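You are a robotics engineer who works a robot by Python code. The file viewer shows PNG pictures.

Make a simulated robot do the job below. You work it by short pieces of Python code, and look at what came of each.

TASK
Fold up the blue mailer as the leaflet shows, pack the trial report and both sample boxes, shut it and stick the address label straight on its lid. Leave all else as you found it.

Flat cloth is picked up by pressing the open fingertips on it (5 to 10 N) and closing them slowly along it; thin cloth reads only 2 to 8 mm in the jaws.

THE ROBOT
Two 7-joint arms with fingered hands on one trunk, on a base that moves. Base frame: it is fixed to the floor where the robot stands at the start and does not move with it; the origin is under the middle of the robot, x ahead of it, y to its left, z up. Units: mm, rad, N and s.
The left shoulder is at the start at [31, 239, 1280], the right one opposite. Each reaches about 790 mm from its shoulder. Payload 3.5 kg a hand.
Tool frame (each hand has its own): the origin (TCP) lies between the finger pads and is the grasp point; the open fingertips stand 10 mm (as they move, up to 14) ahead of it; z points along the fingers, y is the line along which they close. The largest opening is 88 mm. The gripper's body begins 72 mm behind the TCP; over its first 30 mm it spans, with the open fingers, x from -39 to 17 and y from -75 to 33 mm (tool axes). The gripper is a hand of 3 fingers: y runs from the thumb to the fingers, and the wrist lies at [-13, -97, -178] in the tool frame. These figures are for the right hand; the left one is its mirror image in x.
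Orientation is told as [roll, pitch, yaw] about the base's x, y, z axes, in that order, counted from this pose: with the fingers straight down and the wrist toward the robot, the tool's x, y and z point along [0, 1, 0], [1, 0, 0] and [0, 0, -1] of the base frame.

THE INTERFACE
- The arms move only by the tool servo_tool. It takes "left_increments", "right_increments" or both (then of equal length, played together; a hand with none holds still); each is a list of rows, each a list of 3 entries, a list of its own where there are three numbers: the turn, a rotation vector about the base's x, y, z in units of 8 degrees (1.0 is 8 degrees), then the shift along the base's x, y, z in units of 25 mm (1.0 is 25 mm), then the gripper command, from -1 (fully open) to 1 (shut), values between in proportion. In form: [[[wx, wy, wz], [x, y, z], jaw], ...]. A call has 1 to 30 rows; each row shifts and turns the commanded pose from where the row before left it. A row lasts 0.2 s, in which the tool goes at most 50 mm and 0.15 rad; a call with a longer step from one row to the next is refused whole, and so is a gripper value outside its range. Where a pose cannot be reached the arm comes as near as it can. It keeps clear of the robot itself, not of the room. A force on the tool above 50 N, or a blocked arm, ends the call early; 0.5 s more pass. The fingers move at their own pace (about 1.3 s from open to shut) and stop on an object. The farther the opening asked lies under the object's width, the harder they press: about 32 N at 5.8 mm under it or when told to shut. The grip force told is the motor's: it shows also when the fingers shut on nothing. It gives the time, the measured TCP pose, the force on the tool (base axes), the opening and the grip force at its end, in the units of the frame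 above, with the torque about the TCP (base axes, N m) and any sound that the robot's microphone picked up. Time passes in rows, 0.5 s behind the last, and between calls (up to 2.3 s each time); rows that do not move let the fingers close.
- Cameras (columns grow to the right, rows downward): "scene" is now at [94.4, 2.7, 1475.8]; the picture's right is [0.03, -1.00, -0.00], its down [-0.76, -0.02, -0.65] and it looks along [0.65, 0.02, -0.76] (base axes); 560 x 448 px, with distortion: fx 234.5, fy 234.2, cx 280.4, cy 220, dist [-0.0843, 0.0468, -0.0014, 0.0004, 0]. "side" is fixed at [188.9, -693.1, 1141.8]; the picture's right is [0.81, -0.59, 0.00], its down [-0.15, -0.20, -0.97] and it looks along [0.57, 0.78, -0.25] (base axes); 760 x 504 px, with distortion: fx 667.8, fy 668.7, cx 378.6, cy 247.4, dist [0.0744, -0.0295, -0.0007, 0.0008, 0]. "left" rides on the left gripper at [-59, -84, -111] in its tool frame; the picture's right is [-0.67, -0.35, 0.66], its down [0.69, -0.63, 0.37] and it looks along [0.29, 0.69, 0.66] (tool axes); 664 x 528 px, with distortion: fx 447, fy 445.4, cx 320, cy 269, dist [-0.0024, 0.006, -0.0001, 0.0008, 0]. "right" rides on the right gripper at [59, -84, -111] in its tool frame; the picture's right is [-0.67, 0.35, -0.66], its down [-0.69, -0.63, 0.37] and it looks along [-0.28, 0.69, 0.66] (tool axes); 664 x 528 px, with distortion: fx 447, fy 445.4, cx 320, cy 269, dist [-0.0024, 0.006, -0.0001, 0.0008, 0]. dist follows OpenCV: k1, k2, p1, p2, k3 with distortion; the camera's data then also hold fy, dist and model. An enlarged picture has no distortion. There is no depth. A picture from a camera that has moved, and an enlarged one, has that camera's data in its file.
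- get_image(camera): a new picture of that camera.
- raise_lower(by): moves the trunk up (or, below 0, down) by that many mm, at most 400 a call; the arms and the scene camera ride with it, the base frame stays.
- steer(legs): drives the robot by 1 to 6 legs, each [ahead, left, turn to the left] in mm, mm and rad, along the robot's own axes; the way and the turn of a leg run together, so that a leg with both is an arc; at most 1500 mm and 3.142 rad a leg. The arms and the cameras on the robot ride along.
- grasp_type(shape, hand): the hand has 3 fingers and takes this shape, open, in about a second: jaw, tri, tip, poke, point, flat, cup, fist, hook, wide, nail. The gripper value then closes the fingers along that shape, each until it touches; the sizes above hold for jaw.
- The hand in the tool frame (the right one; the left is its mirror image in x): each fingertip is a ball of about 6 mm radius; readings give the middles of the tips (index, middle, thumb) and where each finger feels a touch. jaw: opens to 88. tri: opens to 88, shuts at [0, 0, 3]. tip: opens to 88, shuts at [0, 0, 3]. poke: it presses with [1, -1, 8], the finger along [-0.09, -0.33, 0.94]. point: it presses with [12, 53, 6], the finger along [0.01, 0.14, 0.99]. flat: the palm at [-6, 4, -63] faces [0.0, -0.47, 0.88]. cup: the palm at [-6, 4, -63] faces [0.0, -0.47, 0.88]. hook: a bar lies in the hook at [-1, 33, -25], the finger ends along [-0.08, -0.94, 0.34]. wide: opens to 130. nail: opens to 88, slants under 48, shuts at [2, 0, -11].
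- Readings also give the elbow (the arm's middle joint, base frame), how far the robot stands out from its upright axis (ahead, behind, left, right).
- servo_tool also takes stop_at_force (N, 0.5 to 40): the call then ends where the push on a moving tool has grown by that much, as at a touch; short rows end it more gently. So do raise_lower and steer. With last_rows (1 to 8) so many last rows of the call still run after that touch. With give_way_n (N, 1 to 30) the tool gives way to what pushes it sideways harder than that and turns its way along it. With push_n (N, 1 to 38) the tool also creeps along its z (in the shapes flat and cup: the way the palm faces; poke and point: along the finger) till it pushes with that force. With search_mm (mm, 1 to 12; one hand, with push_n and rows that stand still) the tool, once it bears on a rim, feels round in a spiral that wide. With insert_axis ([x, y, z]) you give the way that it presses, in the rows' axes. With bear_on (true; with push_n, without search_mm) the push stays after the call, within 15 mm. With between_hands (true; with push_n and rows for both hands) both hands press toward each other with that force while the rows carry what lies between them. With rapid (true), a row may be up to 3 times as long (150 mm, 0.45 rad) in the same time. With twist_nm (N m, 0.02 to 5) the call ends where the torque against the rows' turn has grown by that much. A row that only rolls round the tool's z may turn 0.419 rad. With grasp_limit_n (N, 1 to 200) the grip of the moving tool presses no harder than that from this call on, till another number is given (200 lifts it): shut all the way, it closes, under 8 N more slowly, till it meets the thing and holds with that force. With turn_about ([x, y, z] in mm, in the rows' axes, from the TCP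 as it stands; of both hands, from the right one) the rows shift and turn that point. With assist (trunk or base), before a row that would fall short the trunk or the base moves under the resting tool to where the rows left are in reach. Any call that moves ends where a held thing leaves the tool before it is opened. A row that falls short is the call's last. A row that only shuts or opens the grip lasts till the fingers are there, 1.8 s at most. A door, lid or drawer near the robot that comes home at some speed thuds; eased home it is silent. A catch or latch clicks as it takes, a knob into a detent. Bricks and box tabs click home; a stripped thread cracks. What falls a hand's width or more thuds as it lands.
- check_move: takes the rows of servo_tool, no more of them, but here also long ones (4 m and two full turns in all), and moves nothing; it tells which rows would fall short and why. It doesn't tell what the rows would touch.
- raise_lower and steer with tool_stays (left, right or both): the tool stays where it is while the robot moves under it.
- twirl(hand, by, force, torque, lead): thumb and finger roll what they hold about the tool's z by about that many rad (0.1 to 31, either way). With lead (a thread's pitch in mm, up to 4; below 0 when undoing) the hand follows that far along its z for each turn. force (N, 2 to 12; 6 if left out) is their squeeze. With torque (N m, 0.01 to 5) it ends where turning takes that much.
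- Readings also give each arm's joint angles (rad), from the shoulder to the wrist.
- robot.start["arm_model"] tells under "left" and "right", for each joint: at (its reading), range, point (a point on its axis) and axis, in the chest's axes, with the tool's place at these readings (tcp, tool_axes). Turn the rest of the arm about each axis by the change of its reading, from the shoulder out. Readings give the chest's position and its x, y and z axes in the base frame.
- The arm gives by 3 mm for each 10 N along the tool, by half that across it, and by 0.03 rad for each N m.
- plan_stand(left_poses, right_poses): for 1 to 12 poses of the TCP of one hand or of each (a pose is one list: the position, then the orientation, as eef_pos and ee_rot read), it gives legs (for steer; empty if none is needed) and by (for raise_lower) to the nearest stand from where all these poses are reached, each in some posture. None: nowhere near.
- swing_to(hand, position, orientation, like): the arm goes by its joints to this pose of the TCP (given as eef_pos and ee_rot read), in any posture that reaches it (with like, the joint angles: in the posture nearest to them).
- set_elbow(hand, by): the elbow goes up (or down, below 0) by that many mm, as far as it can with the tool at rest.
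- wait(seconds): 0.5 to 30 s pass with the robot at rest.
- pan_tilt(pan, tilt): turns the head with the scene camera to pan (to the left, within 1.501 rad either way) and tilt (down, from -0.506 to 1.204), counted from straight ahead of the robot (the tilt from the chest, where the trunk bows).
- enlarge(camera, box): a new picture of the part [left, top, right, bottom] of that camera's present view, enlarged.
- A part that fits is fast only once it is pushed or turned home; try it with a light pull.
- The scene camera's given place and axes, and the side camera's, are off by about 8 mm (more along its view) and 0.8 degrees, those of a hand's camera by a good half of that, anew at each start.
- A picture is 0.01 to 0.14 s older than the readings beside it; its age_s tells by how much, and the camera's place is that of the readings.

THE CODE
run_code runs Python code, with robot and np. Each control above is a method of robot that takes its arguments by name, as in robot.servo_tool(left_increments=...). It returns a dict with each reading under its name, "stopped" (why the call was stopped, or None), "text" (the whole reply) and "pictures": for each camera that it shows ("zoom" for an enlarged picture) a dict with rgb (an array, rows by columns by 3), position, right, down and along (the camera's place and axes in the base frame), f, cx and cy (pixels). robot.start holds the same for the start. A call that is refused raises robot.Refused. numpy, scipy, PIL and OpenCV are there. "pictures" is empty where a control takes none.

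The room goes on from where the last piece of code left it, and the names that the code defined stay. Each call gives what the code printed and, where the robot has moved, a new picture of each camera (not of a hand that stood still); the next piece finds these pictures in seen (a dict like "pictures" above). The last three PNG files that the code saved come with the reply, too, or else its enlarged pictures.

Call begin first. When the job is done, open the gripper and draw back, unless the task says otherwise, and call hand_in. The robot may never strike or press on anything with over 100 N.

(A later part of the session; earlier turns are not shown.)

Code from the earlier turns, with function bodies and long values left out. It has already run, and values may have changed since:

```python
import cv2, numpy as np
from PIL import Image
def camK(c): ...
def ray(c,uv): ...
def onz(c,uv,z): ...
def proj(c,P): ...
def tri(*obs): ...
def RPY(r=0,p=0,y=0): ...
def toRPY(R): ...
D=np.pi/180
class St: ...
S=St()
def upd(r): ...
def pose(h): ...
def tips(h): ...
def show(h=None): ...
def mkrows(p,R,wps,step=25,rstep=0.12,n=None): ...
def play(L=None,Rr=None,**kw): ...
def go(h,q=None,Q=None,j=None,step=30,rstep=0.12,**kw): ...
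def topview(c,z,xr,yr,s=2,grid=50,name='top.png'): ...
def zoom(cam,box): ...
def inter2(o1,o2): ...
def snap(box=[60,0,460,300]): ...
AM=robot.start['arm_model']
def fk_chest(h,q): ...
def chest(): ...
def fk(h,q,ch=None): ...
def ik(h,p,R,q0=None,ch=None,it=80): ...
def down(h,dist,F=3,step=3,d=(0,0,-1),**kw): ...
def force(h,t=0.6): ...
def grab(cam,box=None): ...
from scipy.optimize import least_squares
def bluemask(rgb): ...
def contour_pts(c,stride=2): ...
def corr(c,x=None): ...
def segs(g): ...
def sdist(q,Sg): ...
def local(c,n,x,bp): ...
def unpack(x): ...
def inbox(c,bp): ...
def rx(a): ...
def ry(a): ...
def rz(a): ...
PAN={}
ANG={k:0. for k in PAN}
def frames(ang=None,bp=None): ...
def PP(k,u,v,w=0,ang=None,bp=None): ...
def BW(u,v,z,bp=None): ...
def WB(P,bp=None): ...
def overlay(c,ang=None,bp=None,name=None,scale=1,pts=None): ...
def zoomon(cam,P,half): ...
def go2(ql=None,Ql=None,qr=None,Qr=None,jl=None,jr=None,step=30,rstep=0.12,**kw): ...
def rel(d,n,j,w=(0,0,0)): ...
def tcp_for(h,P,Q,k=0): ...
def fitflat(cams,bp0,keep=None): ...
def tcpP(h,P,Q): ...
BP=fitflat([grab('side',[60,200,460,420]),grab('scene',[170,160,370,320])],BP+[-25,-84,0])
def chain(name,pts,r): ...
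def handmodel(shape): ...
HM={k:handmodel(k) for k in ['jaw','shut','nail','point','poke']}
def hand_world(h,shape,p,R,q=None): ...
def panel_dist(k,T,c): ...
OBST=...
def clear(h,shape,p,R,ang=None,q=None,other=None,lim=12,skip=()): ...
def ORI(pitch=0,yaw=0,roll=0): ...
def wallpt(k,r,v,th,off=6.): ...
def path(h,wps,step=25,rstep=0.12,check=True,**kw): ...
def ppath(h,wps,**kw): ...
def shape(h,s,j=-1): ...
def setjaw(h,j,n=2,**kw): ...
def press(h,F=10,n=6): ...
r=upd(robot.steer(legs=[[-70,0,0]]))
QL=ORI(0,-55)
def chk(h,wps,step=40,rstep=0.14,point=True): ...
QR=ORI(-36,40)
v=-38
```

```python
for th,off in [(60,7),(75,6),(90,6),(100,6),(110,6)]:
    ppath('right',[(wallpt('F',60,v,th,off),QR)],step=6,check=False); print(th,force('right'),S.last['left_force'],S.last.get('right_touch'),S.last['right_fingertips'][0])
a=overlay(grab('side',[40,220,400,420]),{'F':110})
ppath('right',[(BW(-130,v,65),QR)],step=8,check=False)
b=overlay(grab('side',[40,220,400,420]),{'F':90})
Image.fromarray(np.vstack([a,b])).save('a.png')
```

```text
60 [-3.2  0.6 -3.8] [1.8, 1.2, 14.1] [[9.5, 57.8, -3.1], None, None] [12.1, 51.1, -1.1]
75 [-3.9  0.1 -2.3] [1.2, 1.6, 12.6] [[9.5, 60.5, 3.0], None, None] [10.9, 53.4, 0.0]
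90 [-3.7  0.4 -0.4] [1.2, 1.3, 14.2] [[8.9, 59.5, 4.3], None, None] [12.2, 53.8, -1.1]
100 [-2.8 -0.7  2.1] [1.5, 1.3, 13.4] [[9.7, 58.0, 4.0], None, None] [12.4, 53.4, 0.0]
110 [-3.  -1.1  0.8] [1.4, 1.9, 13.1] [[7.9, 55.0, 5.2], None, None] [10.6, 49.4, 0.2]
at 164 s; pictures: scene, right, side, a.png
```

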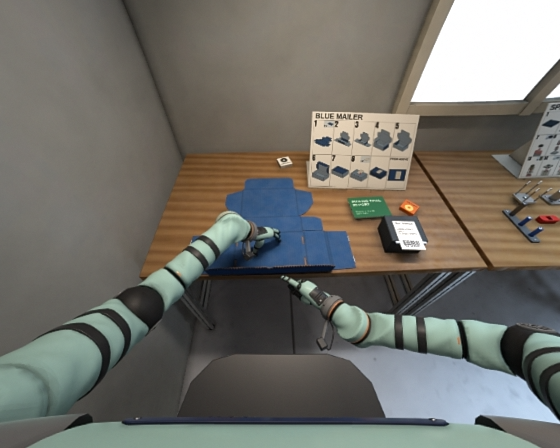

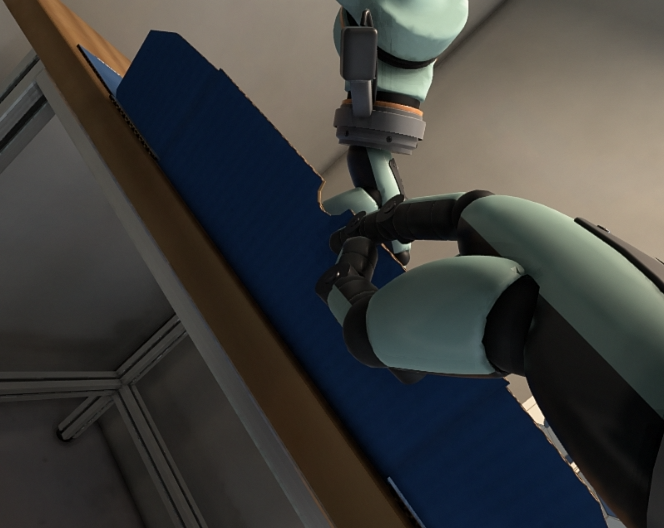

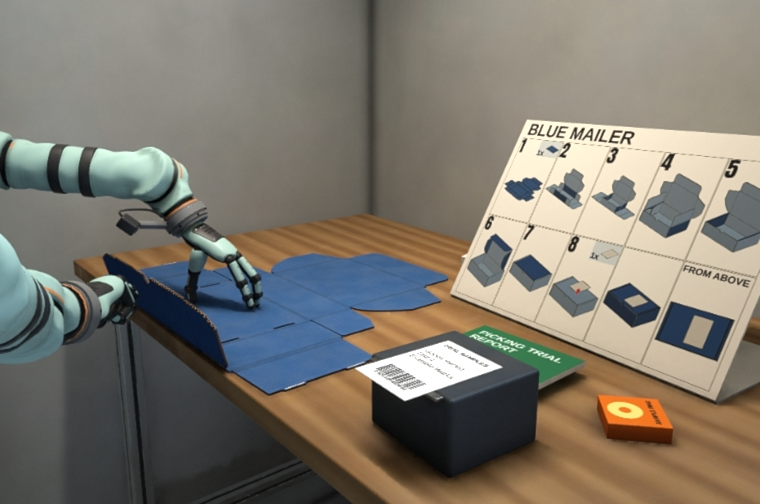

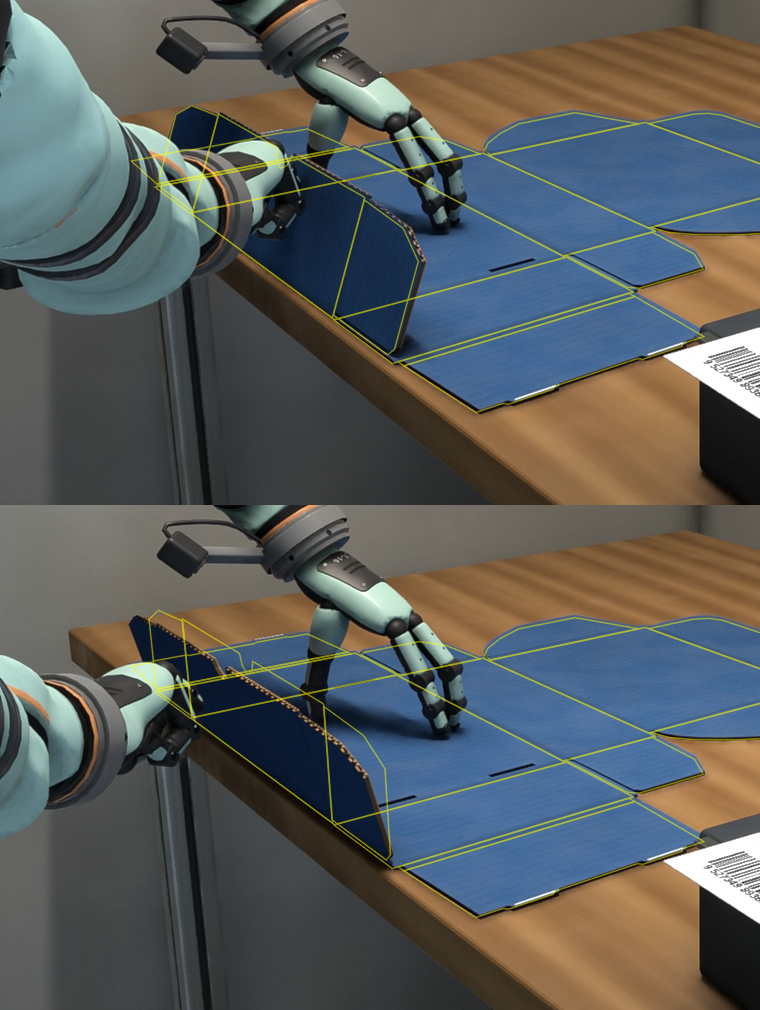

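```python
def fit(obs,keys,usebp=False,apply=True):
    # obs: (camera,uv,panel,(u,v[,w]))
    global BP
    x0=np.r_[[ANG[k] for k in keys],BP if usebp else []]
    def f(x):
        a=dict(zip(keys,x)); bp=x[len(keys):] if usebp else BP; out=[]
        for c,uv,k,p in obs:
            o,d=ray(corr(c),uv); P=PP(k,*p,ang=a,bp=bp); e=(P-o)-d*((P-o)@d); out.append(e)
        out.append((x-x0)*0.01); return np.concatenate(out)
    s=least_squares(f,x0); print({k:round(float(a),1) for k,a in zip(keys,s.x)},s.x[len(keys):],'res',np.round(np.linalg.norm(s.fun[:3*len(obs)].reshape(-1,3),axis=1),1))
    if apply:
        ANG.update({k:float(a) for k,a in zip(keys,s.x)})
        if usebp: BP=s.x[len(keys):].copy()
    return s.x
pl,Rl=pose('left')
for th in (125,130,135): print(th,clear('left','jaw',pl,Rl,{'F':th},lim=9))
ppath('right',[(wallpt('F',60,v,th,6),QR) for th in (80,95,110,120,128)],step=6,check=False); print(force('right',1.0),S.last['left_force'])
a=overlay(grab('side',[40,220,400,420]),{'F':130})
ppath('right',[(wallpt('F',60,v,110,7),QR),(BW(-120,v,65),QR)],step=8,check=False); robot.wait(seconds=2)
c=grab('side',[40,220,400,420]); b=overlay(c,{'F':90})
Image.fromarray(np.vstack([a,b])).save('a.png')
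```

```text
125 {'midtip/floor': 0, 'thumbtip/floor': 0, 'idxtip/floor': 1, 'midtip/table': 3, 'thumbtip/table': 3, 'idxtip/table': 4}
130 {'midtip/floor': 0, 'thumbtip/floor': 0, 'idxtip/floor': 1, 'midtip/table': 3, 'thumbtip/table': 3, 'idxtip/table': 4}
135 {'midtip/floor': 0, 'thumbtip/floor': 0, 'idxtip/floor': 1, 'midtip/table': 3, 'thumbtip/table': 3, 'idxtip/table': 4, 'thumb/F': 7, 'thenar/F': 9}
[-4.1 -1.1  1. ] [2.1, 1.9, 13.7]
at 175 s; pictures: scene, right, side, a.png
```

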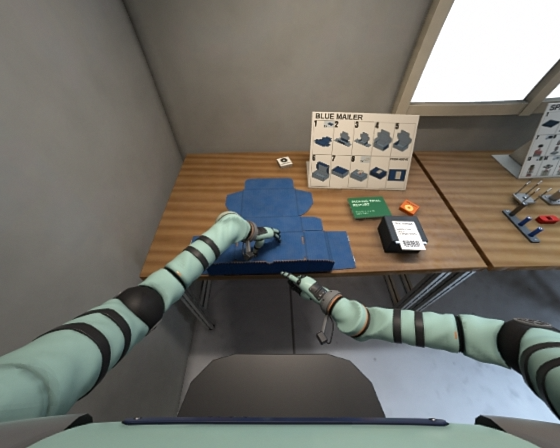

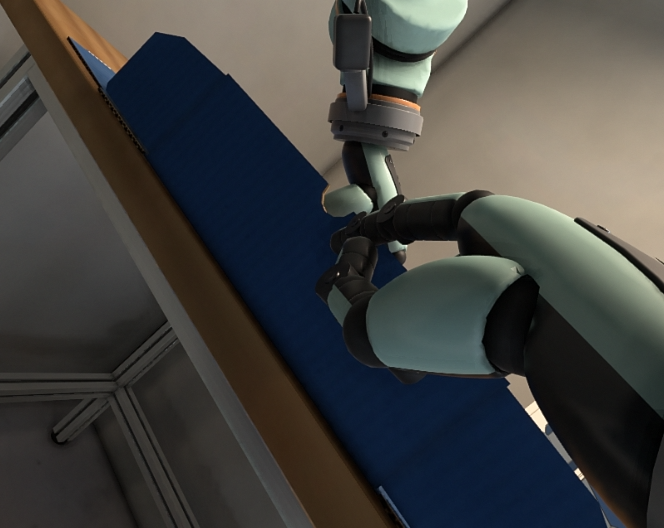

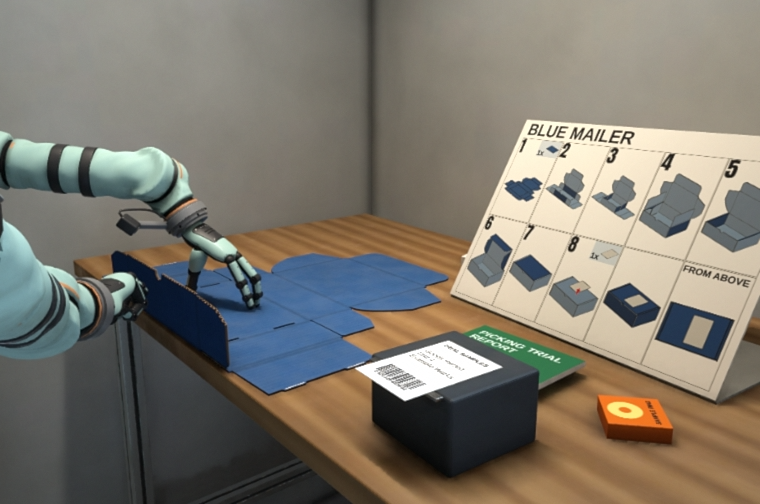

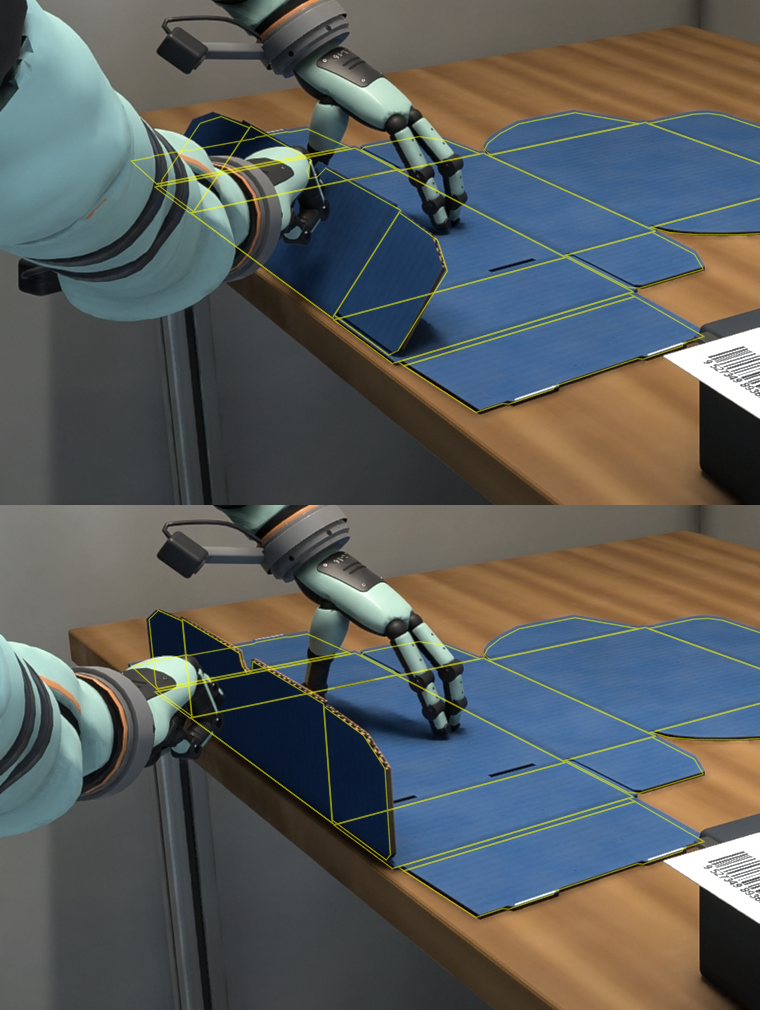

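```python
import time,os; print(os.cpu_count())
ANG['F']=90.
from scipy.spatial import ConvexHull
HP={k:ConvexHull(np.array(PAN[k][3],float)).equations for k in PAN}
def _rod(a,t):
    K=np.array([[0,-a[2],a[1]],[a[2],0,-a[0]],[-a[1],a[0],0]]); return np.eye(3)+np.sin(t)*K+(1-np.cos(t))*K@K
_AX={h:np.array(AM[h]['axis'])/np.linalg.norm(AM[h]['axis'],axis=1)[:,None] for h in AM}; _PT={h:np.array(AM[h]['point'],float) for h in AM}
def fk_chest(h,q):
    m=AM[h]; R=np.eye(3); t=np.zeros(3); pts=np.zeros((7,3)); axs=np.zeros((7,3))
    for i in range(7):
        a=_AX[h][i]; p=_PT[h][i]; pts[i]=R@p+t; axs[i]=R@a; Ri=_rod(a,q[i]-m['at'][i]); t=R@(p-Ri@p)+t; R=R@Ri
    return R@np.array(m['tcp'])+t, R@np.array(m['tool_axes']).T, pts, axs
def pdist(k,T,c):
    R,t=T[k]; q=(c-t)@R; E=HP[k]; d=np.maximum((q[:,:2]@E[:,:2].T+E[:,2]).max(1),0); return np.hypot(d,q[:,2])-1.5
def odist(k,c):
    lo,hi=OBST[k]; d=np.maximum(np.array(lo)-c,c-np.array(hi)); return np.linalg.norm(np.maximum(d,0),axis=1)+np.minimum(d.max(1),0)
TIP={'point':np.array([11.2,52.3,0.]),'poke':np.array([2,-1,2.5]),'jaw':np.array([5,49.6,2.3]),'shut':np.array([0,0,2.5]),'nail':np.array([0,-30,-11.])}
def mir(h,v): return np.array(v,float)*([-1,1,1] if h=='left' else 1)
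_tf=np.linspace(0,1,8)[:,None]
def spheres(h,sh,p,R,pts=None):
    n,c,r=HM[sh]; c=mir(h,c)@R.T+p
    if pts is not None:
        c=np.vstack([c,pts[5]+(pts[3]-pts[5])*_tf,pts[3]+(pts[1]-pts[3])*_tf]); r=np.r_[r,[46]*8,[62]*8]; n=list(n)+['forearm']*8+['upper']*8
    return n,c,r
def trunkd(c,ch):
    c0=ch[0]; d=np.hypot(c[:,0]-(S.rx if hasattr(S,'rx') else c0[0]+20),c[:,1]-c0[1])-125; return d
def plan(h,sh,items,q0,ch=None,other=None,tip=None,soft=('idxtip',),margin=8,softm=-1,wsm=6,pref=None,touch=(),verbose=True):
    # items: (P,ang). returns list of (p,R,q)
    ch=ch or chest(); tip=mir(h,TIP[sh] if tip is None else tip); rg=np.array(AM[h]['range']); out=[]; qp=np.array(q0,float); Rp=None; tot=0
    nm=spheres(h,sh,np.zeros(3),np.eye(3),np.zeros((7,3)))[0]
    mg=np.array([softm if x in soft else (margin if x in('idx','mid','thumb','idxtip','midtip','thumbtip','thenar','palm') else margin+10) for x in nm],float)
    mt=np.array([softm if x in soft else m for x,m in zip(nm,mg)],float); nu=np.array([x!='upper' for x in nm])
    for it,(P,ang) in enumerate(items):
        T=frames(ang); ot=other[it] if isinstance(other,list) else other
        def parts(q):
            p,R,pts,_=fk(h,q,ch); _,c,r=spheres(h,sh,p,R,pts); dd={k:pdist(k,T,c)-r for k in PAN}
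            dd.update({k:odist(k,c)-r for k in OBST}); dd['trunk']=np.where(nu,trunkd(c,ch)-r,99)
            if ot is not None: dd['other']=(np.linalg.norm(c[:,None]-ot[1],axis=2)-ot[2]).min(1)-r-8
            return p,R,dd
        def f(q):
            p,R,dd=parts(q); pen=np.maximum(mg-np.min(list(dd.values()),axis=0),0)
            o=[(p+R@tip-P)*3,pen*0.7,np.maximum(rg[:,0]+0.2-q,0)*80,np.maximum(q-rg[:,1]+0.2,0)*80,[max(0.5-q[3],0)*60],(q-qp)*(1.0 if it==0 else wsm*0.4)]
            if Rp is not None: o.append((R-Rp).ravel()*wsm)
            if pref is not None: o.append((R-(pref[it] if isinstance(pref,list) else pref)).ravel()*4)
            return np.concatenate(o)
        s=least_squares(f,np.clip(qp,rg[:,0]+0.01,rg[:,1]-0.01),bounds=(rg[:,0],rg[:,1]),max_nfev=25,diff_step=None); q=s.x; p,R,dd=parts(q); tot+=s.cost
        if verbose:
            cl={}
            for k,d in dd.items():
                for x,v in zip(nm,d):
                    if v<(0 if x in soft else 5): cl[x+'/'+k]=min(cl.get(x+'/'+k,99),round(float(v)))
            print(it,np.round(toRPY(R)/D-[0,0,BP[2]]),'err',round(float(np.linalg.norm(p+R@tip-P)),1),np.round(q,1),cl)
        out.append((np.array(P)-R@tip,R,q)); qp=q; Rp=R
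    return out,tot
BPs=BP.copy(); BP=np.array([512,197,2.3])
c0,C0=chest()
for dx,dz in [(90,-60)]:
    ch=(c0+[dx,0,dz],C0)
    items=[(PP('DR',235,-156,-(16 if th<25 else 8),{'B':th}),{'B':th}) for th in (12,25,40,55,70,90,110,130)]
    q0,e,_=ik('right',tcpP('right',items[0][0],ORI(-30,60)),ORI(-30,60),[0.6,0.3,-0.8,1.3,0,-1,1.5],ch); print(q0,e)
    t=time.time(); pl_,tot=plan('right','point',items,q0,ch); print(tot,time.time()-t)
BP=BPs
```

```text
2
[ 1.01  0.3  -1.4   0.07 -0.35  1.2   0.78] 0.06713062995553631
0 [-16.  17.  80.] err 0.5 [ 1.4  0.4 -2.   0.5 -0.9  0.9  1.5] {'idx/DR': -6, 'idxtip/DR': -5}
1 [-19.  17.  84.] err 1.0 [ 1.5  0.5 -1.9  0.8 -1.   0.8  1.6] {'idx/DR': -3, 'idxtip/DR': -6}
2 [-29.  13.  89.] err 1.1 [ 1.5  0.8 -2.   1.2 -1.   0.4  1.6] {'idx/DR': -3, 'idxtip/DR': -6}
3 [-47.  -0.  90.] err 1.3 [ 1.3  1.  -1.7  1.6 -0.7  0.   1.2] {'idx/DR': -3, 'idxtip/DR': -6}
4 [-62.  -2.  81.] err 1.3 [ 1.2  1.1 -1.7  2.  -0.3 -0.6  0.9] {'idx/DR': -3, 'idxtip/DR': -6}
5 [-78.  -5.  82.] err 1.2 [ 1.   1.2 -1.6  2.1 -0.7 -1.   1.1] {'idx/DR': -3, 'idxtip/DR': -6}
6 [-96.  -9.  78.] err 1.2 [ 0.7  1.  -1.6  2.1 -1.  -1.4  1.1] {'idx/DR': -3, 'idxtip/DR': -6}
7 [-115.  -10.   76.] err 1.1 [ 0.4  0.9 -1.5  1.8 -1.3 -1.7  1.1] {'idx/DR': -3, 'idxtip/DR': -6}
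538.2675553332934 2.8360772132873535
at 175 s; pictures: none, as the robot has not moved
```

```python
cA=grab('scene',[335,180,435,260]); cB=grab('side',[345,300,685,490]); cC=grab('scene',[255,135,345,207])
Image.fromarray(cA['rgb']).save('a.png');Image.fromarray(cB['rgb']).save('b.png');Image.fromarray(cC['rgb']).save('c.png')
```

```text
at 177 s; pictures: a.png, b.png, c.png
```

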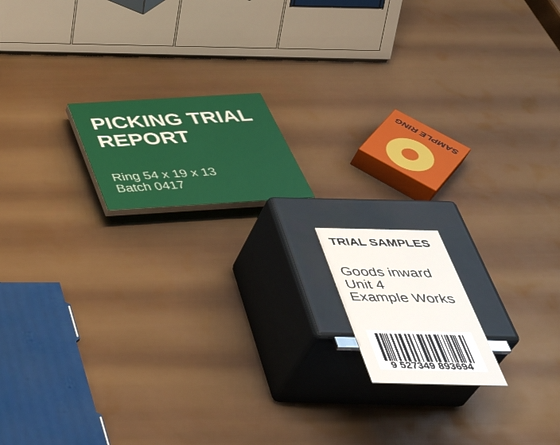

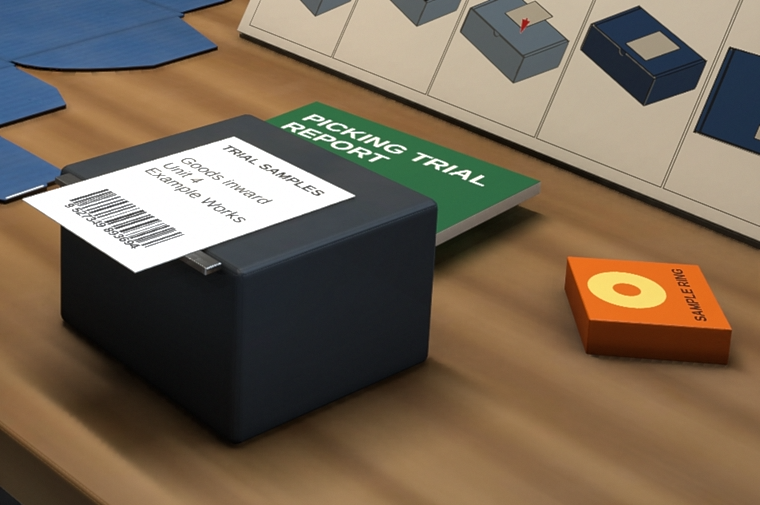

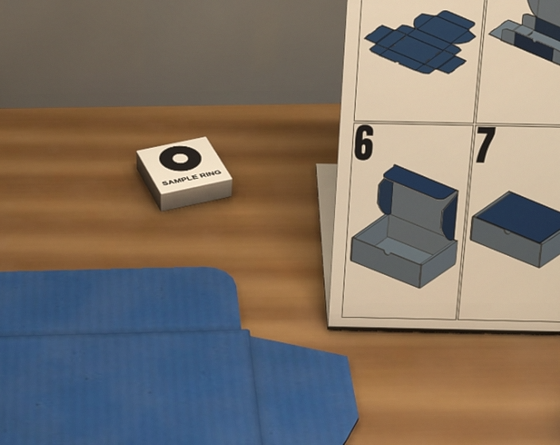

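```python
A,B=corr(cA),corr(cB)
for n,a,b in [('lab far L',(315,228),(233,137)),('lab far R',(438,230),(355,196)),('lab near L',(371,383),(23,195)),('lab near R',(507,386),(135,272)),
 ('disp far L',(270,198),(249,114)),('disp far R',(454,202),(436,201)),('disp near L',(313,335),(62,168)),('disp near R',(518,340),(238,270)),
 ('rep far L',(68,103),(316,102)),('rep far R',(261,93),(541,181)),('org1',(358,148),(567,257)),('org2',(395,110),(701,265)),('org3',(471,148),(731,331)),('org4',(436,187),(589,320))]:
    print(n,*tri((A,a),(B,b)))
print('rep near L',onz(A,(107,211),818))
Cc=corr(cC)
for uv in [(136,150),(206,137),(232,177),(161,194)]: print('white',onz(Cc,uv,820))
print(onz(Cc,(163,210),800),onz(Cc,(232,194),800),'leaflet',onz(Cc,(327,330),800))
ppath('right',[(BW(-150,-120,120),ORI(-20,25))])
play(rel([0,0,120],6,-1),None)
print(S.last['chest position'],S.last['chest axes'])
r=upd(robot.raise_lower(by=-150)) if False else None
print(robot.plan_stand(left_poses=[[450,300,812,0,0,-1]],right_poses=[list(tcpP('right',[745,50,820],ORI(-30,80)))+list(toRPY(ORI(-30,80)))]))
```

```text
lab far L [ 625.65 -216.12  876.21] [0.14134248345769085, 0.14134248345769657]
lab far R [ 624.26 -291.76  876.5 ] [0.3316996836992475, 0.3316996836989773]
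lab near L [ 513.12 -213.11  876.83] [1.1602859849165776, 1.160285984916745]
lab near R [ 511.46 -289.31  875.84] [0.34150725320722947, 0.34150725320712394]
disp far L [ 652.72 -196.74  874.09] [0.3475883973444615, 0.3475883973444532]
disp far R [ 649.54 -312.19  874.68] [0.05896407488342846, 0.05896407488348329]
disp near L [ 547.93 -192.58  872.68] [0.5251015915289622, 0.5251015915292868]
disp near R [ 543.81 -309.3   874.94] [0.506432711868734, 0.5064327118686057]
rep far L [ 791.79 -105.22  819.64] [0.6902482592310021, 0.6902482592309143]
rep far R [ 804.05 -251.51  820.14] [0.18941192233177537, 0.18941192233151263]
org1 [ 750.21 -307.16  817.53] [0.4448032541216988, 0.4448032541218494]
org2 [ 790.65 -348.24  817.51] [0.5009294157960648, 0.5009294157961074]
org3 [ 750.11 -388.19  817.79] [0.9357466568615384, 0.9357466568614818]
org4 [ 710.73 -348.03  818.31] [1.6383067201418227, 1.6383067201418915]
rep near L [ 688.75 -114.09  818.  ]
white [1052.24  181.92  820.  ]
white [1069.89  127.68  820.  ]
white [1018.79  108.82  820.  ]
white [997.29 162.38 820.  ]
[1004.27  160.79  800.  ] [1024.64  107.79  800.  ] leaflet [870.63  45.56 800.  ]
[22.2, 158.6, 1278.2] [[0.9995, 0.0016, -0.0314], [-0.0016, 1.0, 0.0006], [0.0314, -0.0005, 0.9995]]
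{'stopped': None, 'text': 'legs: [[225.0, 0.0, 0.0], [0.0, 0.0, 0.262]]\nby: -100.0', 'legs': [[225.0, 0.0, 0.0], [0.0, 0.0, 0.262]], 'by': -100.0, 'pictures': {}}
at 183 s; pictures: scene, right, left, side
```

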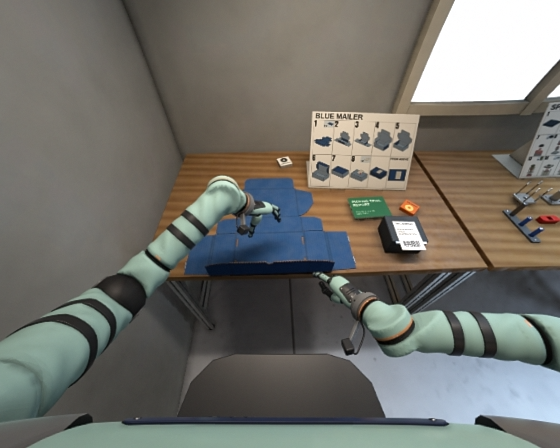

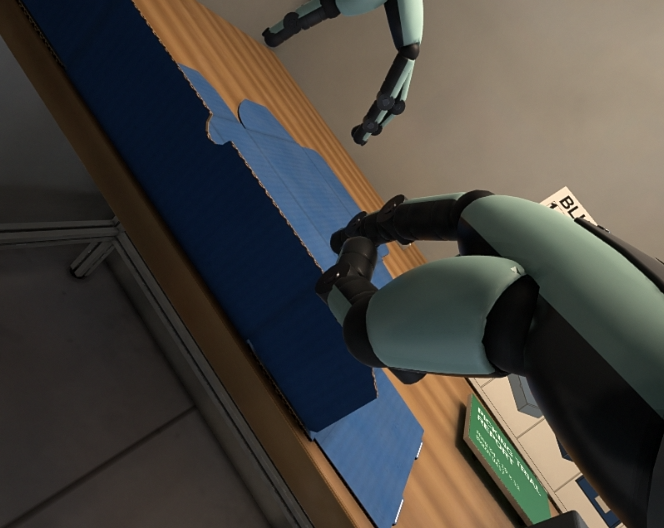

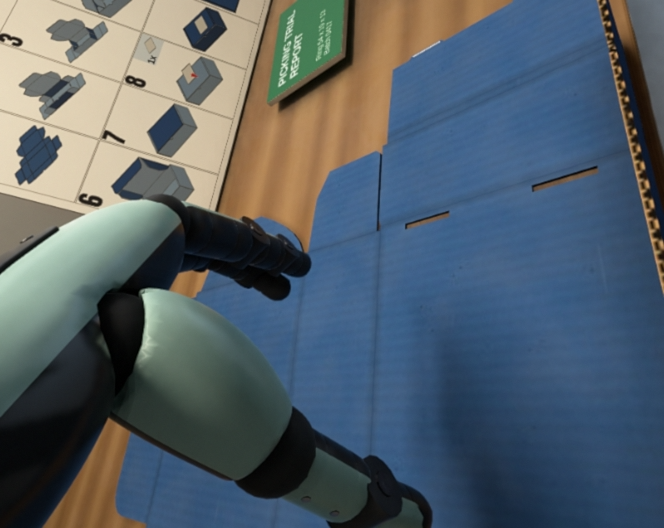

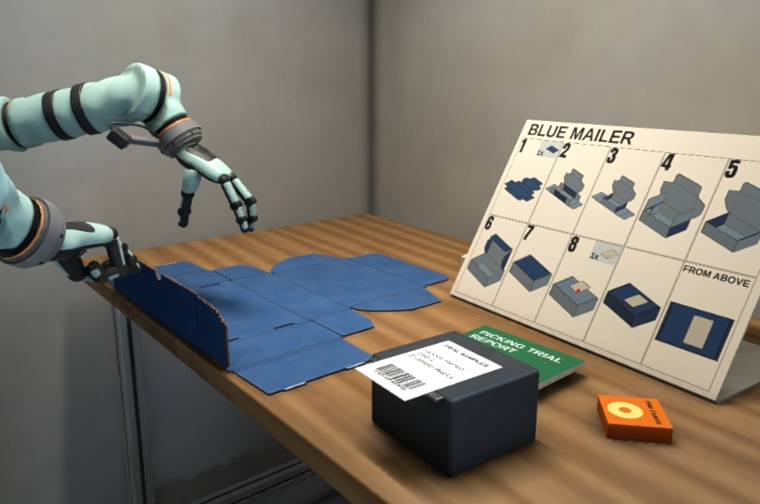

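```python
OBST.update({'dispenser':([510,-314,800],[654,-191,878]),'report':([686,-262,800],[806,-103,822]),'leaflet':([869,-400,800],[1100,47,1110]),'wall':([-500,668,0],[1200,800,2500])})
go2([520,330,1080],ORI(0,-20),[480,-60,1080],ORI(0,10))
for i in range(2):
    r=upd(robot.raise_lower(by=-60)); print(r['chest position'],r['chest axes'][0],r['stands out'],r['left_eef_pos'],r['trunk travel left (down, up)'])
```

```text
[35.1, 158.6, 1215.8] [0.9972, 0.0017, -0.0747] [547.0, 256.0, 522.0, 563.0] [521.3, 330.7, 1018.4] [-292.0, 163.0]
[46.1, 157.6, 1175.5] [0.9937, 0.0017, -0.1117] [547.0, 256.0, 530.0, 563.0] [522.2, 330.4, 967.3] [-250.0, 204.0]
at 190 s; pictures: scene, right, left, side
```

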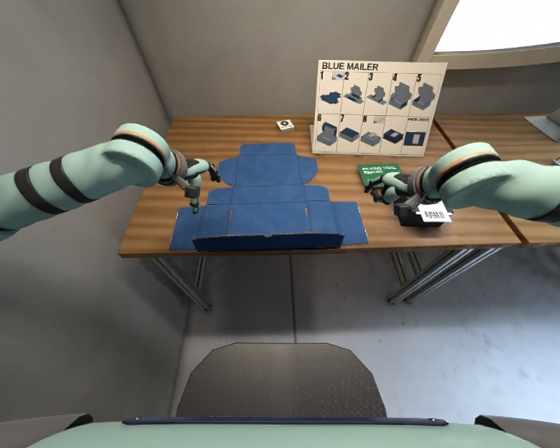

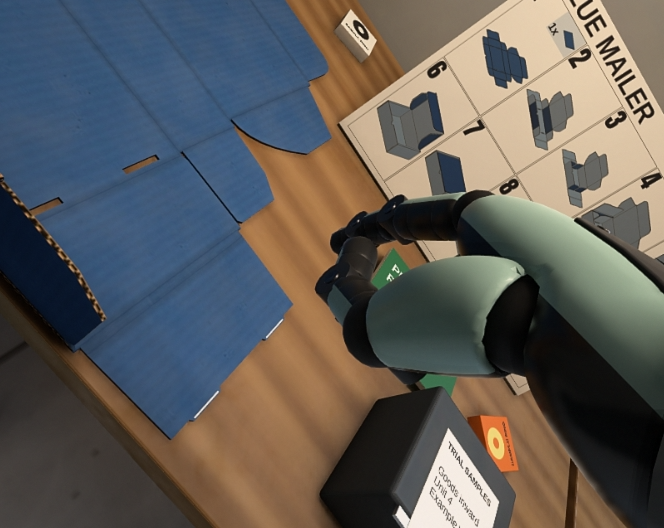

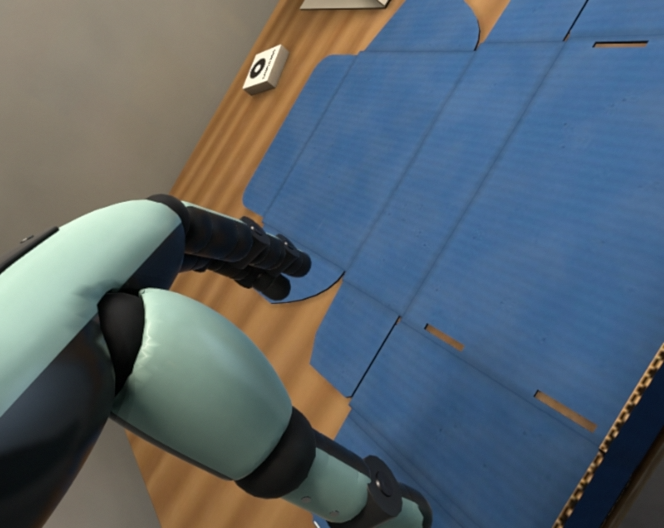

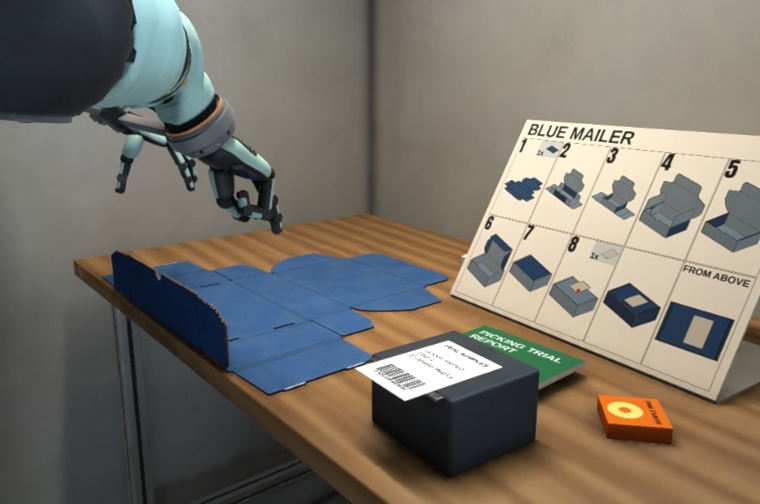

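```python
print(S.last['text'])
r=upd(robot.steer(legs=[[0,-70,0]]))
r=upd(robot.set_elbow(hand='left',by=-120)); print(r['left_elbow'],r['stands out'],r['left_joint angles'],r['robot x, y, heading'])
```

```text
clock: 190.1
left_eef_pos: [522.2, 330.4, 967.3]
left_ee_rot: [-0.002, 0.008, -0.303]
left_force: [-0.1, 0.2, -0.2]
left_moment: [0.01, 0.02, -0.02]
left_grip_width: 80.1
left_finger_force: 0.0
left_shape: jaw
left_fingertips: [[-5.2, 48.9, 1.9], [9.6, 49.6, 3.0], [0.8, -50.6, 0.6]]
left_joint angles: [0.981, 1.1, -0.819, 2.138, 1.358, -1.538, 1.344]
left_elbow: [290.8, 621.0, 1114.4]
right_eef_pos: [482.6, -60.3, 971.1]
right_ee_rot: [-0.001, 0.008, 0.217]
right_force: [0.7, 0.7, 0.1]
right_moment: [-0.04, 0.01, -0.02]
right_grip_width: 80.8
right_finger_force: 0.0
right_shape: point
right_fingertips: [[11.4, 53.5, -0.5], [-7.9, -6.2, -48.8], [14.7, 26.0, -23.1]]
right_joint angles: [0.99, 1.368, -0.911, 2.318, 1.33, -1.4, 1.464]
right_elbow: [248.1, -344.2, 1164.6]
the left forearm leant on something, up to 18 N
trunk travel left (down, up): [-250.0, 204.0]
robot x, y, heading: [40.2, 157.9, 0.002]
stands out: [547.0, 256.0, 530.0, 563.0]
chest position: [46.1, 157.6, 1175.5]
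chest axes: [[0.9937, 0.0017, -0.1117], [-0.0016, 1.0, 0.0006], [0.1117, -0.0004, 0.9937]]
head pan, tilt: [0.002, 0.85]
stops so far: 1
stopped: the arm was blocked (no touch is felt); the commanded pose is now the measured one
[273.1, 485.7, 992.3] [547.0, 257.0, 470.0, 564.0] [0.677, 0.675, -0.326, 2.119, 1.374, -2.047, 1.213] [40.4, 91.3, 0.003]
at 195 s; pictures: scene, right, left, side
```

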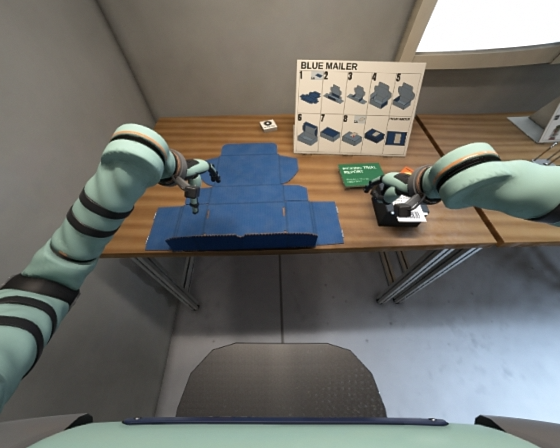

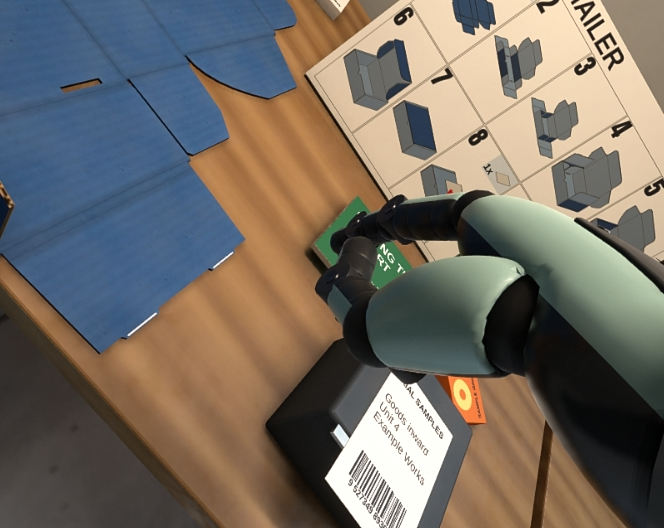

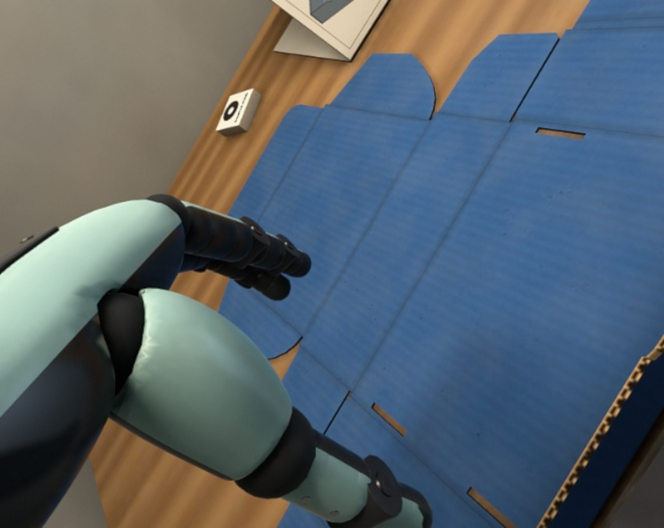

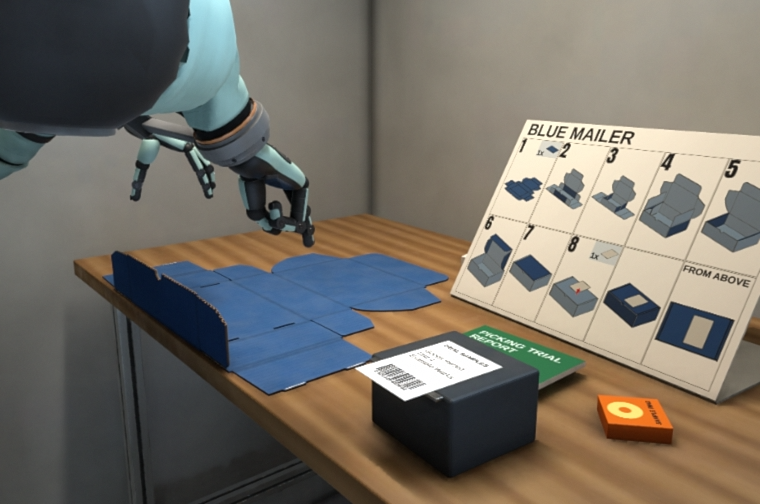

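```python
_KN=('clock','left_','right_','trunk travel','robot x','stands out','chest ','head pan','left joints allow','right joints allow','stops so far','stopped in row')
def upd(r):
    if 'left_eef_pos' in r:
        S.last=r
        for l in r['text'].split('\n'):
            if l and not l.startswith(_KN): print('  !!',l)
        if r['left_elbow'][1]>585: print('  !! left elbow',r['left_elbow'])
    return r
r=upd(robot.steer(legs=[[0,-28,0]])); print(r['robot x, y, heading'])
def pdist(k,T,c,solid=0):
    R,t=T[k]; q=(c-t)@R; E=HP[k]; e=(q[:,:2]@E[:,:2].T+E[:,2]).max(1)
    if solid==0: return np.hypot(np.maximum(e,0),q[:,2])-1.5
    w=q[:,2]*solid; dz=np.maximum(-w-1.5,w-25)
    return np.hypot(np.maximum(e,0),np.maximum(dz,0))+np.minimum(np.maximum(e,-w-1.5),0)*(dz<0)
def plan(h,sh,items,q0,ch=None,other=None,tip=None,soft=('idxtip',),margin=8,softm=-1,wsm=6,pref=None,solid={},verbose=True,wp=4,ignore=()):
    ch=ch or chest(); tip=mir(h,TIP[sh] if tip is None else tip); rg=np.array(AM[h]['range']); out=[]; qp=np.array(q0,float); Rp=None; tot=0
    nm=spheres(h,sh,np.zeros(3),np.eye(3),np.zeros((7,3)))[0]
    mg=np.array([softm if x in soft else (margin if x in('idx','mid','thumb','idxtip','midtip','thumbtip','thenar','palm') else margin+10) for x in nm],float)
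    nu=np.array([x!='upper' for x in nm])
    for it,(P,ang) in enumerate(items):
        T=frames(ang); ot=other[it] if isinstance(other,list) else other
        def parts(q):
            p,R,pts,_=fk(h,q,ch); _,c,r=spheres(h,sh,p,R,pts); dd={k:pdist(k,T,c,solid.get(k,0))-r for k in PAN if k not in ignore}
            dd.update({k:odist(k,c)-r for k in OBST}); dd['trunk']=np.where(nu,np.hypot(c[:,0]-ch[0][0],c[:,1]-ch[0][1])-150-r,99)
            if ot is not None: dd['other']=(np.linalg.norm(c[:,None]-ot[1],axis=2)-ot[2]).min(1)-r-8
            return p,R,dd
        def f(q):
            p,R,dd=parts(q); pen=np.maximum(mg-np.min(list(dd.values()),axis=0),0)
            o=[(p+R@tip-P)*4,pen*0.8,np.maximum(rg[:,0]+0.25-q,0)*80,np.maximum(q-rg[:,1]+0.25,0)*80,[max(0.6-q[3],0)*60],(q-qp)*(1.0 if it==0 else wsm*0.4)]
            if Rp is not None: o.append((R-Rp).ravel()*wsm)
            if pref is not None: o.append((R-(pref[it] if isinstance(pref,list) else pref)).ravel()*wp)
            return np.concatenate(o)
        s=least_squares(f,np.clip(qp,rg[:,0]+0.01,rg[:,1]-0.01),bounds=(rg[:,0],rg[:,1]),max_nfev=25); q=s.x; p,R,dd=parts(q); tot+=s.cost
        if verbose:
            cl={}
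            for k,d in dd.items():
                for x,v in zip(nm,d):
                    if v<(0 if x in soft else 5): cl[x+'/'+k]=min(cl.get(x+'/'+k,99),round(float(v)))
            print(it,np.round(toRPY(R)/D-[0,0,BP[2]]),'err',round(float(np.linalg.norm(p+R@tip-P)),1),np.round(q,1),cl)
        out.append((np.array(P)-R@tip,R,q)); qp=q; Rp=R
    return out,tot
BPs=BP.copy(); BP=np.array([512,197,2.3])
c0,C0=chest(); print(c0)
for dx in [100,140]:
    ch=(c0+[dx,0,0],C0)
    items=[(PP('DR',240,-158,-(20 if th<25 else 14 if th<50 else 8),{'B':th}),{'B':th}) for th in (12,25,40,55,70,90,110,130)]
    q0,e,_=ik('right',tcpP('right',items[0][0],ORI(-30,70)),ORI(-30,70),[1,0.3,-1.5,1.,-0.5,0.5,1.5],ch); print(q0,e)
    t=time.time(); pl_,tot=plan('right','point',items,q0,ch,solid={'DR':1},pref=ORI(-25,80),soft=('idxtip','idx'),softm=0); print(tot,time.time()-t)
BP=BPs
```

```text
[42.6, 61.9, 0.003]
[  45.7   60.1 1174.7]
[ 1.13  0.36 -1.27  0.4  -0.58  1.06  0.97] 0.001963450582125066
0 [ -4. -26.  72.] err 0.3 [ 1.2  0.5 -1.6  0.6 -0.3  0.9  1. ] {'idx/DR': -6}
1 [  8. -35.  67.] err 0.3 [ 1.2  0.5 -1.6  0.6 -0.1  1.1  0.9] {'idx/DR': -5, 'idxtip/DR': -1}
2 [ 14. -42.  68.] err 0.1 [ 1.2  0.5 -1.6  0.6 -0.1  1.3  0.9] {'idx/DR': -2}
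3 [ 27. -44.  69.] err 0.2 [ 1.3  0.5 -1.7  0.6 -0.2  1.5  0.9] {'idx/DR': -3, 'idxtip/DR': -1}
4 [ 21. -41.  78.] err 0.0 [ 1.3  0.7 -1.7  0.9 -0.2  1.4  0.9] {'idx/DR': 0}
5 [ 16. -38.  82.] err 0.0 [ 1.4  0.9 -1.7  1.4 -0.1  1.1  1. ] {}
6 [ 12. -35.  84.] err 0.0 [ 1.4  1.  -1.7  1.7 -0.1  0.8  1. ] {}
7 [  9. -33.  84.] err 0.0 [ 1.3  1.1 -1.7  1.9 -0.1  0.6  1. ] {}
63.76662599436946 2.3920185565948486
[ 1.03  0.58 -1.26  0.91 -0.56  0.75  1.14] 0.0001670111075224936
0 [ -1. -26.  80.] err 0.2 [ 1.1  0.5 -1.3  0.6 -0.7  1.1  1. ] {'idx/DR': -5}
1 [  7. -39.  76.] err 0.2 [ 1.1  0.5 -1.3  0.6 -0.5  1.2  0.9] {'idx/DR': -3}
2 [ 10. -42.  79.] err 0.1 [ 1.1  0.5 -1.3  0.7 -0.5  1.3  0.9] {'idx/DR': -1}
3 [ 18. -44.  83.] err 0.1 [ 1.2  0.6 -1.4  0.7 -0.5  1.5  0.9] {'idx/DR': -2, 'idxtip/DR': 0}
4 [ 14. -41.  87.] err 0.0 [ 1.2  0.8 -1.4  1.2 -0.5  1.3  1.1] {'idx/DR': 0}
5 [ 11. -38.  89.] err 0.0 [ 1.2  1.  -1.4  1.6 -0.5  1.   1.2] {}
6 [  8. -35.  88.] err 0.0 [ 1.1  1.1 -1.4  1.9 -0.5  0.7  1.3] {}
7 [  7. -33.  87.] err 0.0 [ 1.1  1.2 -1.5  2.1 -0.5  0.5  1.3] {}
42.912695126616846 2.5402026176452637
at 198 s; pictures: scene, right, left, side
```

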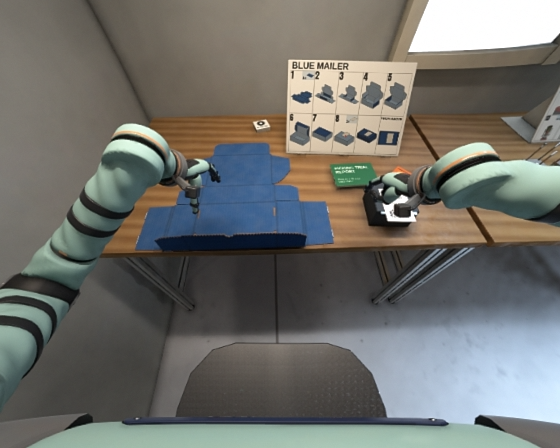

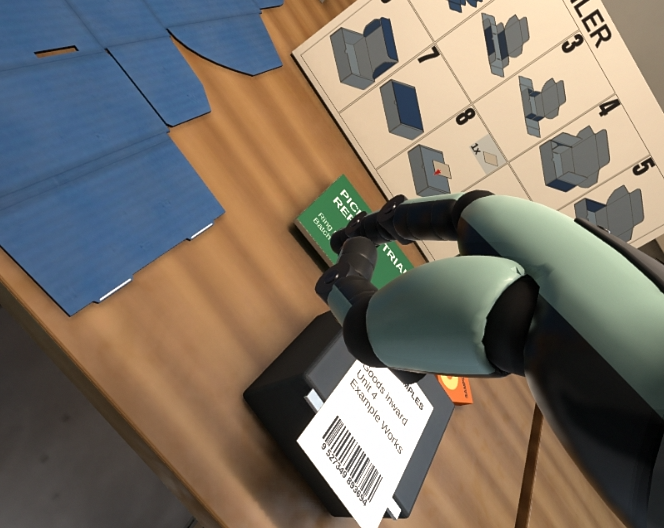

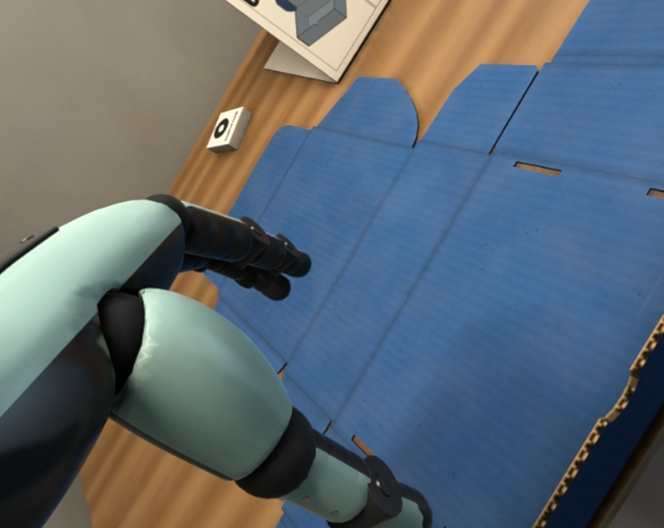

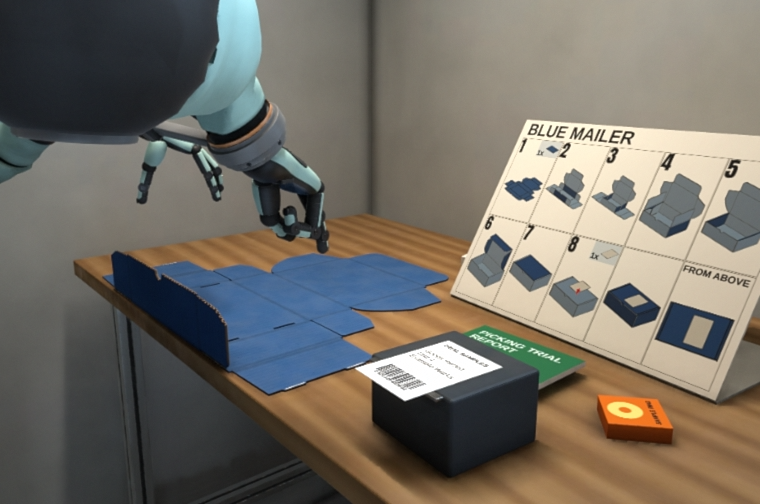

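```python
def jpos(h,P,Q,k=None):
    f=np.array(S.last[h+'_fingertips']); t=f[:2].mean(0) if k is None else f[k]; return np.array(P,float)-Q@t
Q=ORI(-10,0)
path('left',[(jpos('left',BW(-55,0,115),Q),Q),(jpos('left',BW(-55,0,45),Q),Q)],step=20); show('left'); print(WB(tips('left')))
path('left',[(jpos('left',BW(-71-45,0,45),Q),Q)],step=4,check=False); show('left')
play(rel([12,0,0],2,-1)+rel([0,0,70],4,-1),None)
def keepback(q): return q[:,0]>-60
BP=fitflat([grab('scene',[130,140,370,332]),grab('right')],BP+[-45,0,0],keepback)
overlay(grab('side',[20,220,460,460]),name='a.png');
```

```text
left pos [445.8, 190.2, 838.6] rot [ 0.3 -9.8  2.5] F [0.2, -0.3, -0.9] w 80.1 ff 0.2 jaw
[[ -56.19   -7.09   45.02]
 [ -55.33    7.72   44.14]
 [-154.47   -1.07   29.4 ]]
left pos [386.3, 187.5, 838.2] rot [  0.  -10.    2.6] F [0.0, -0.7, -0.8] w 79.6 ff 0.1 jaw
fit [507.24 191.28   3.22] 1.3849753107430236 [369, 126]
at 209 s; pictures: scene, left, side, a.png
```

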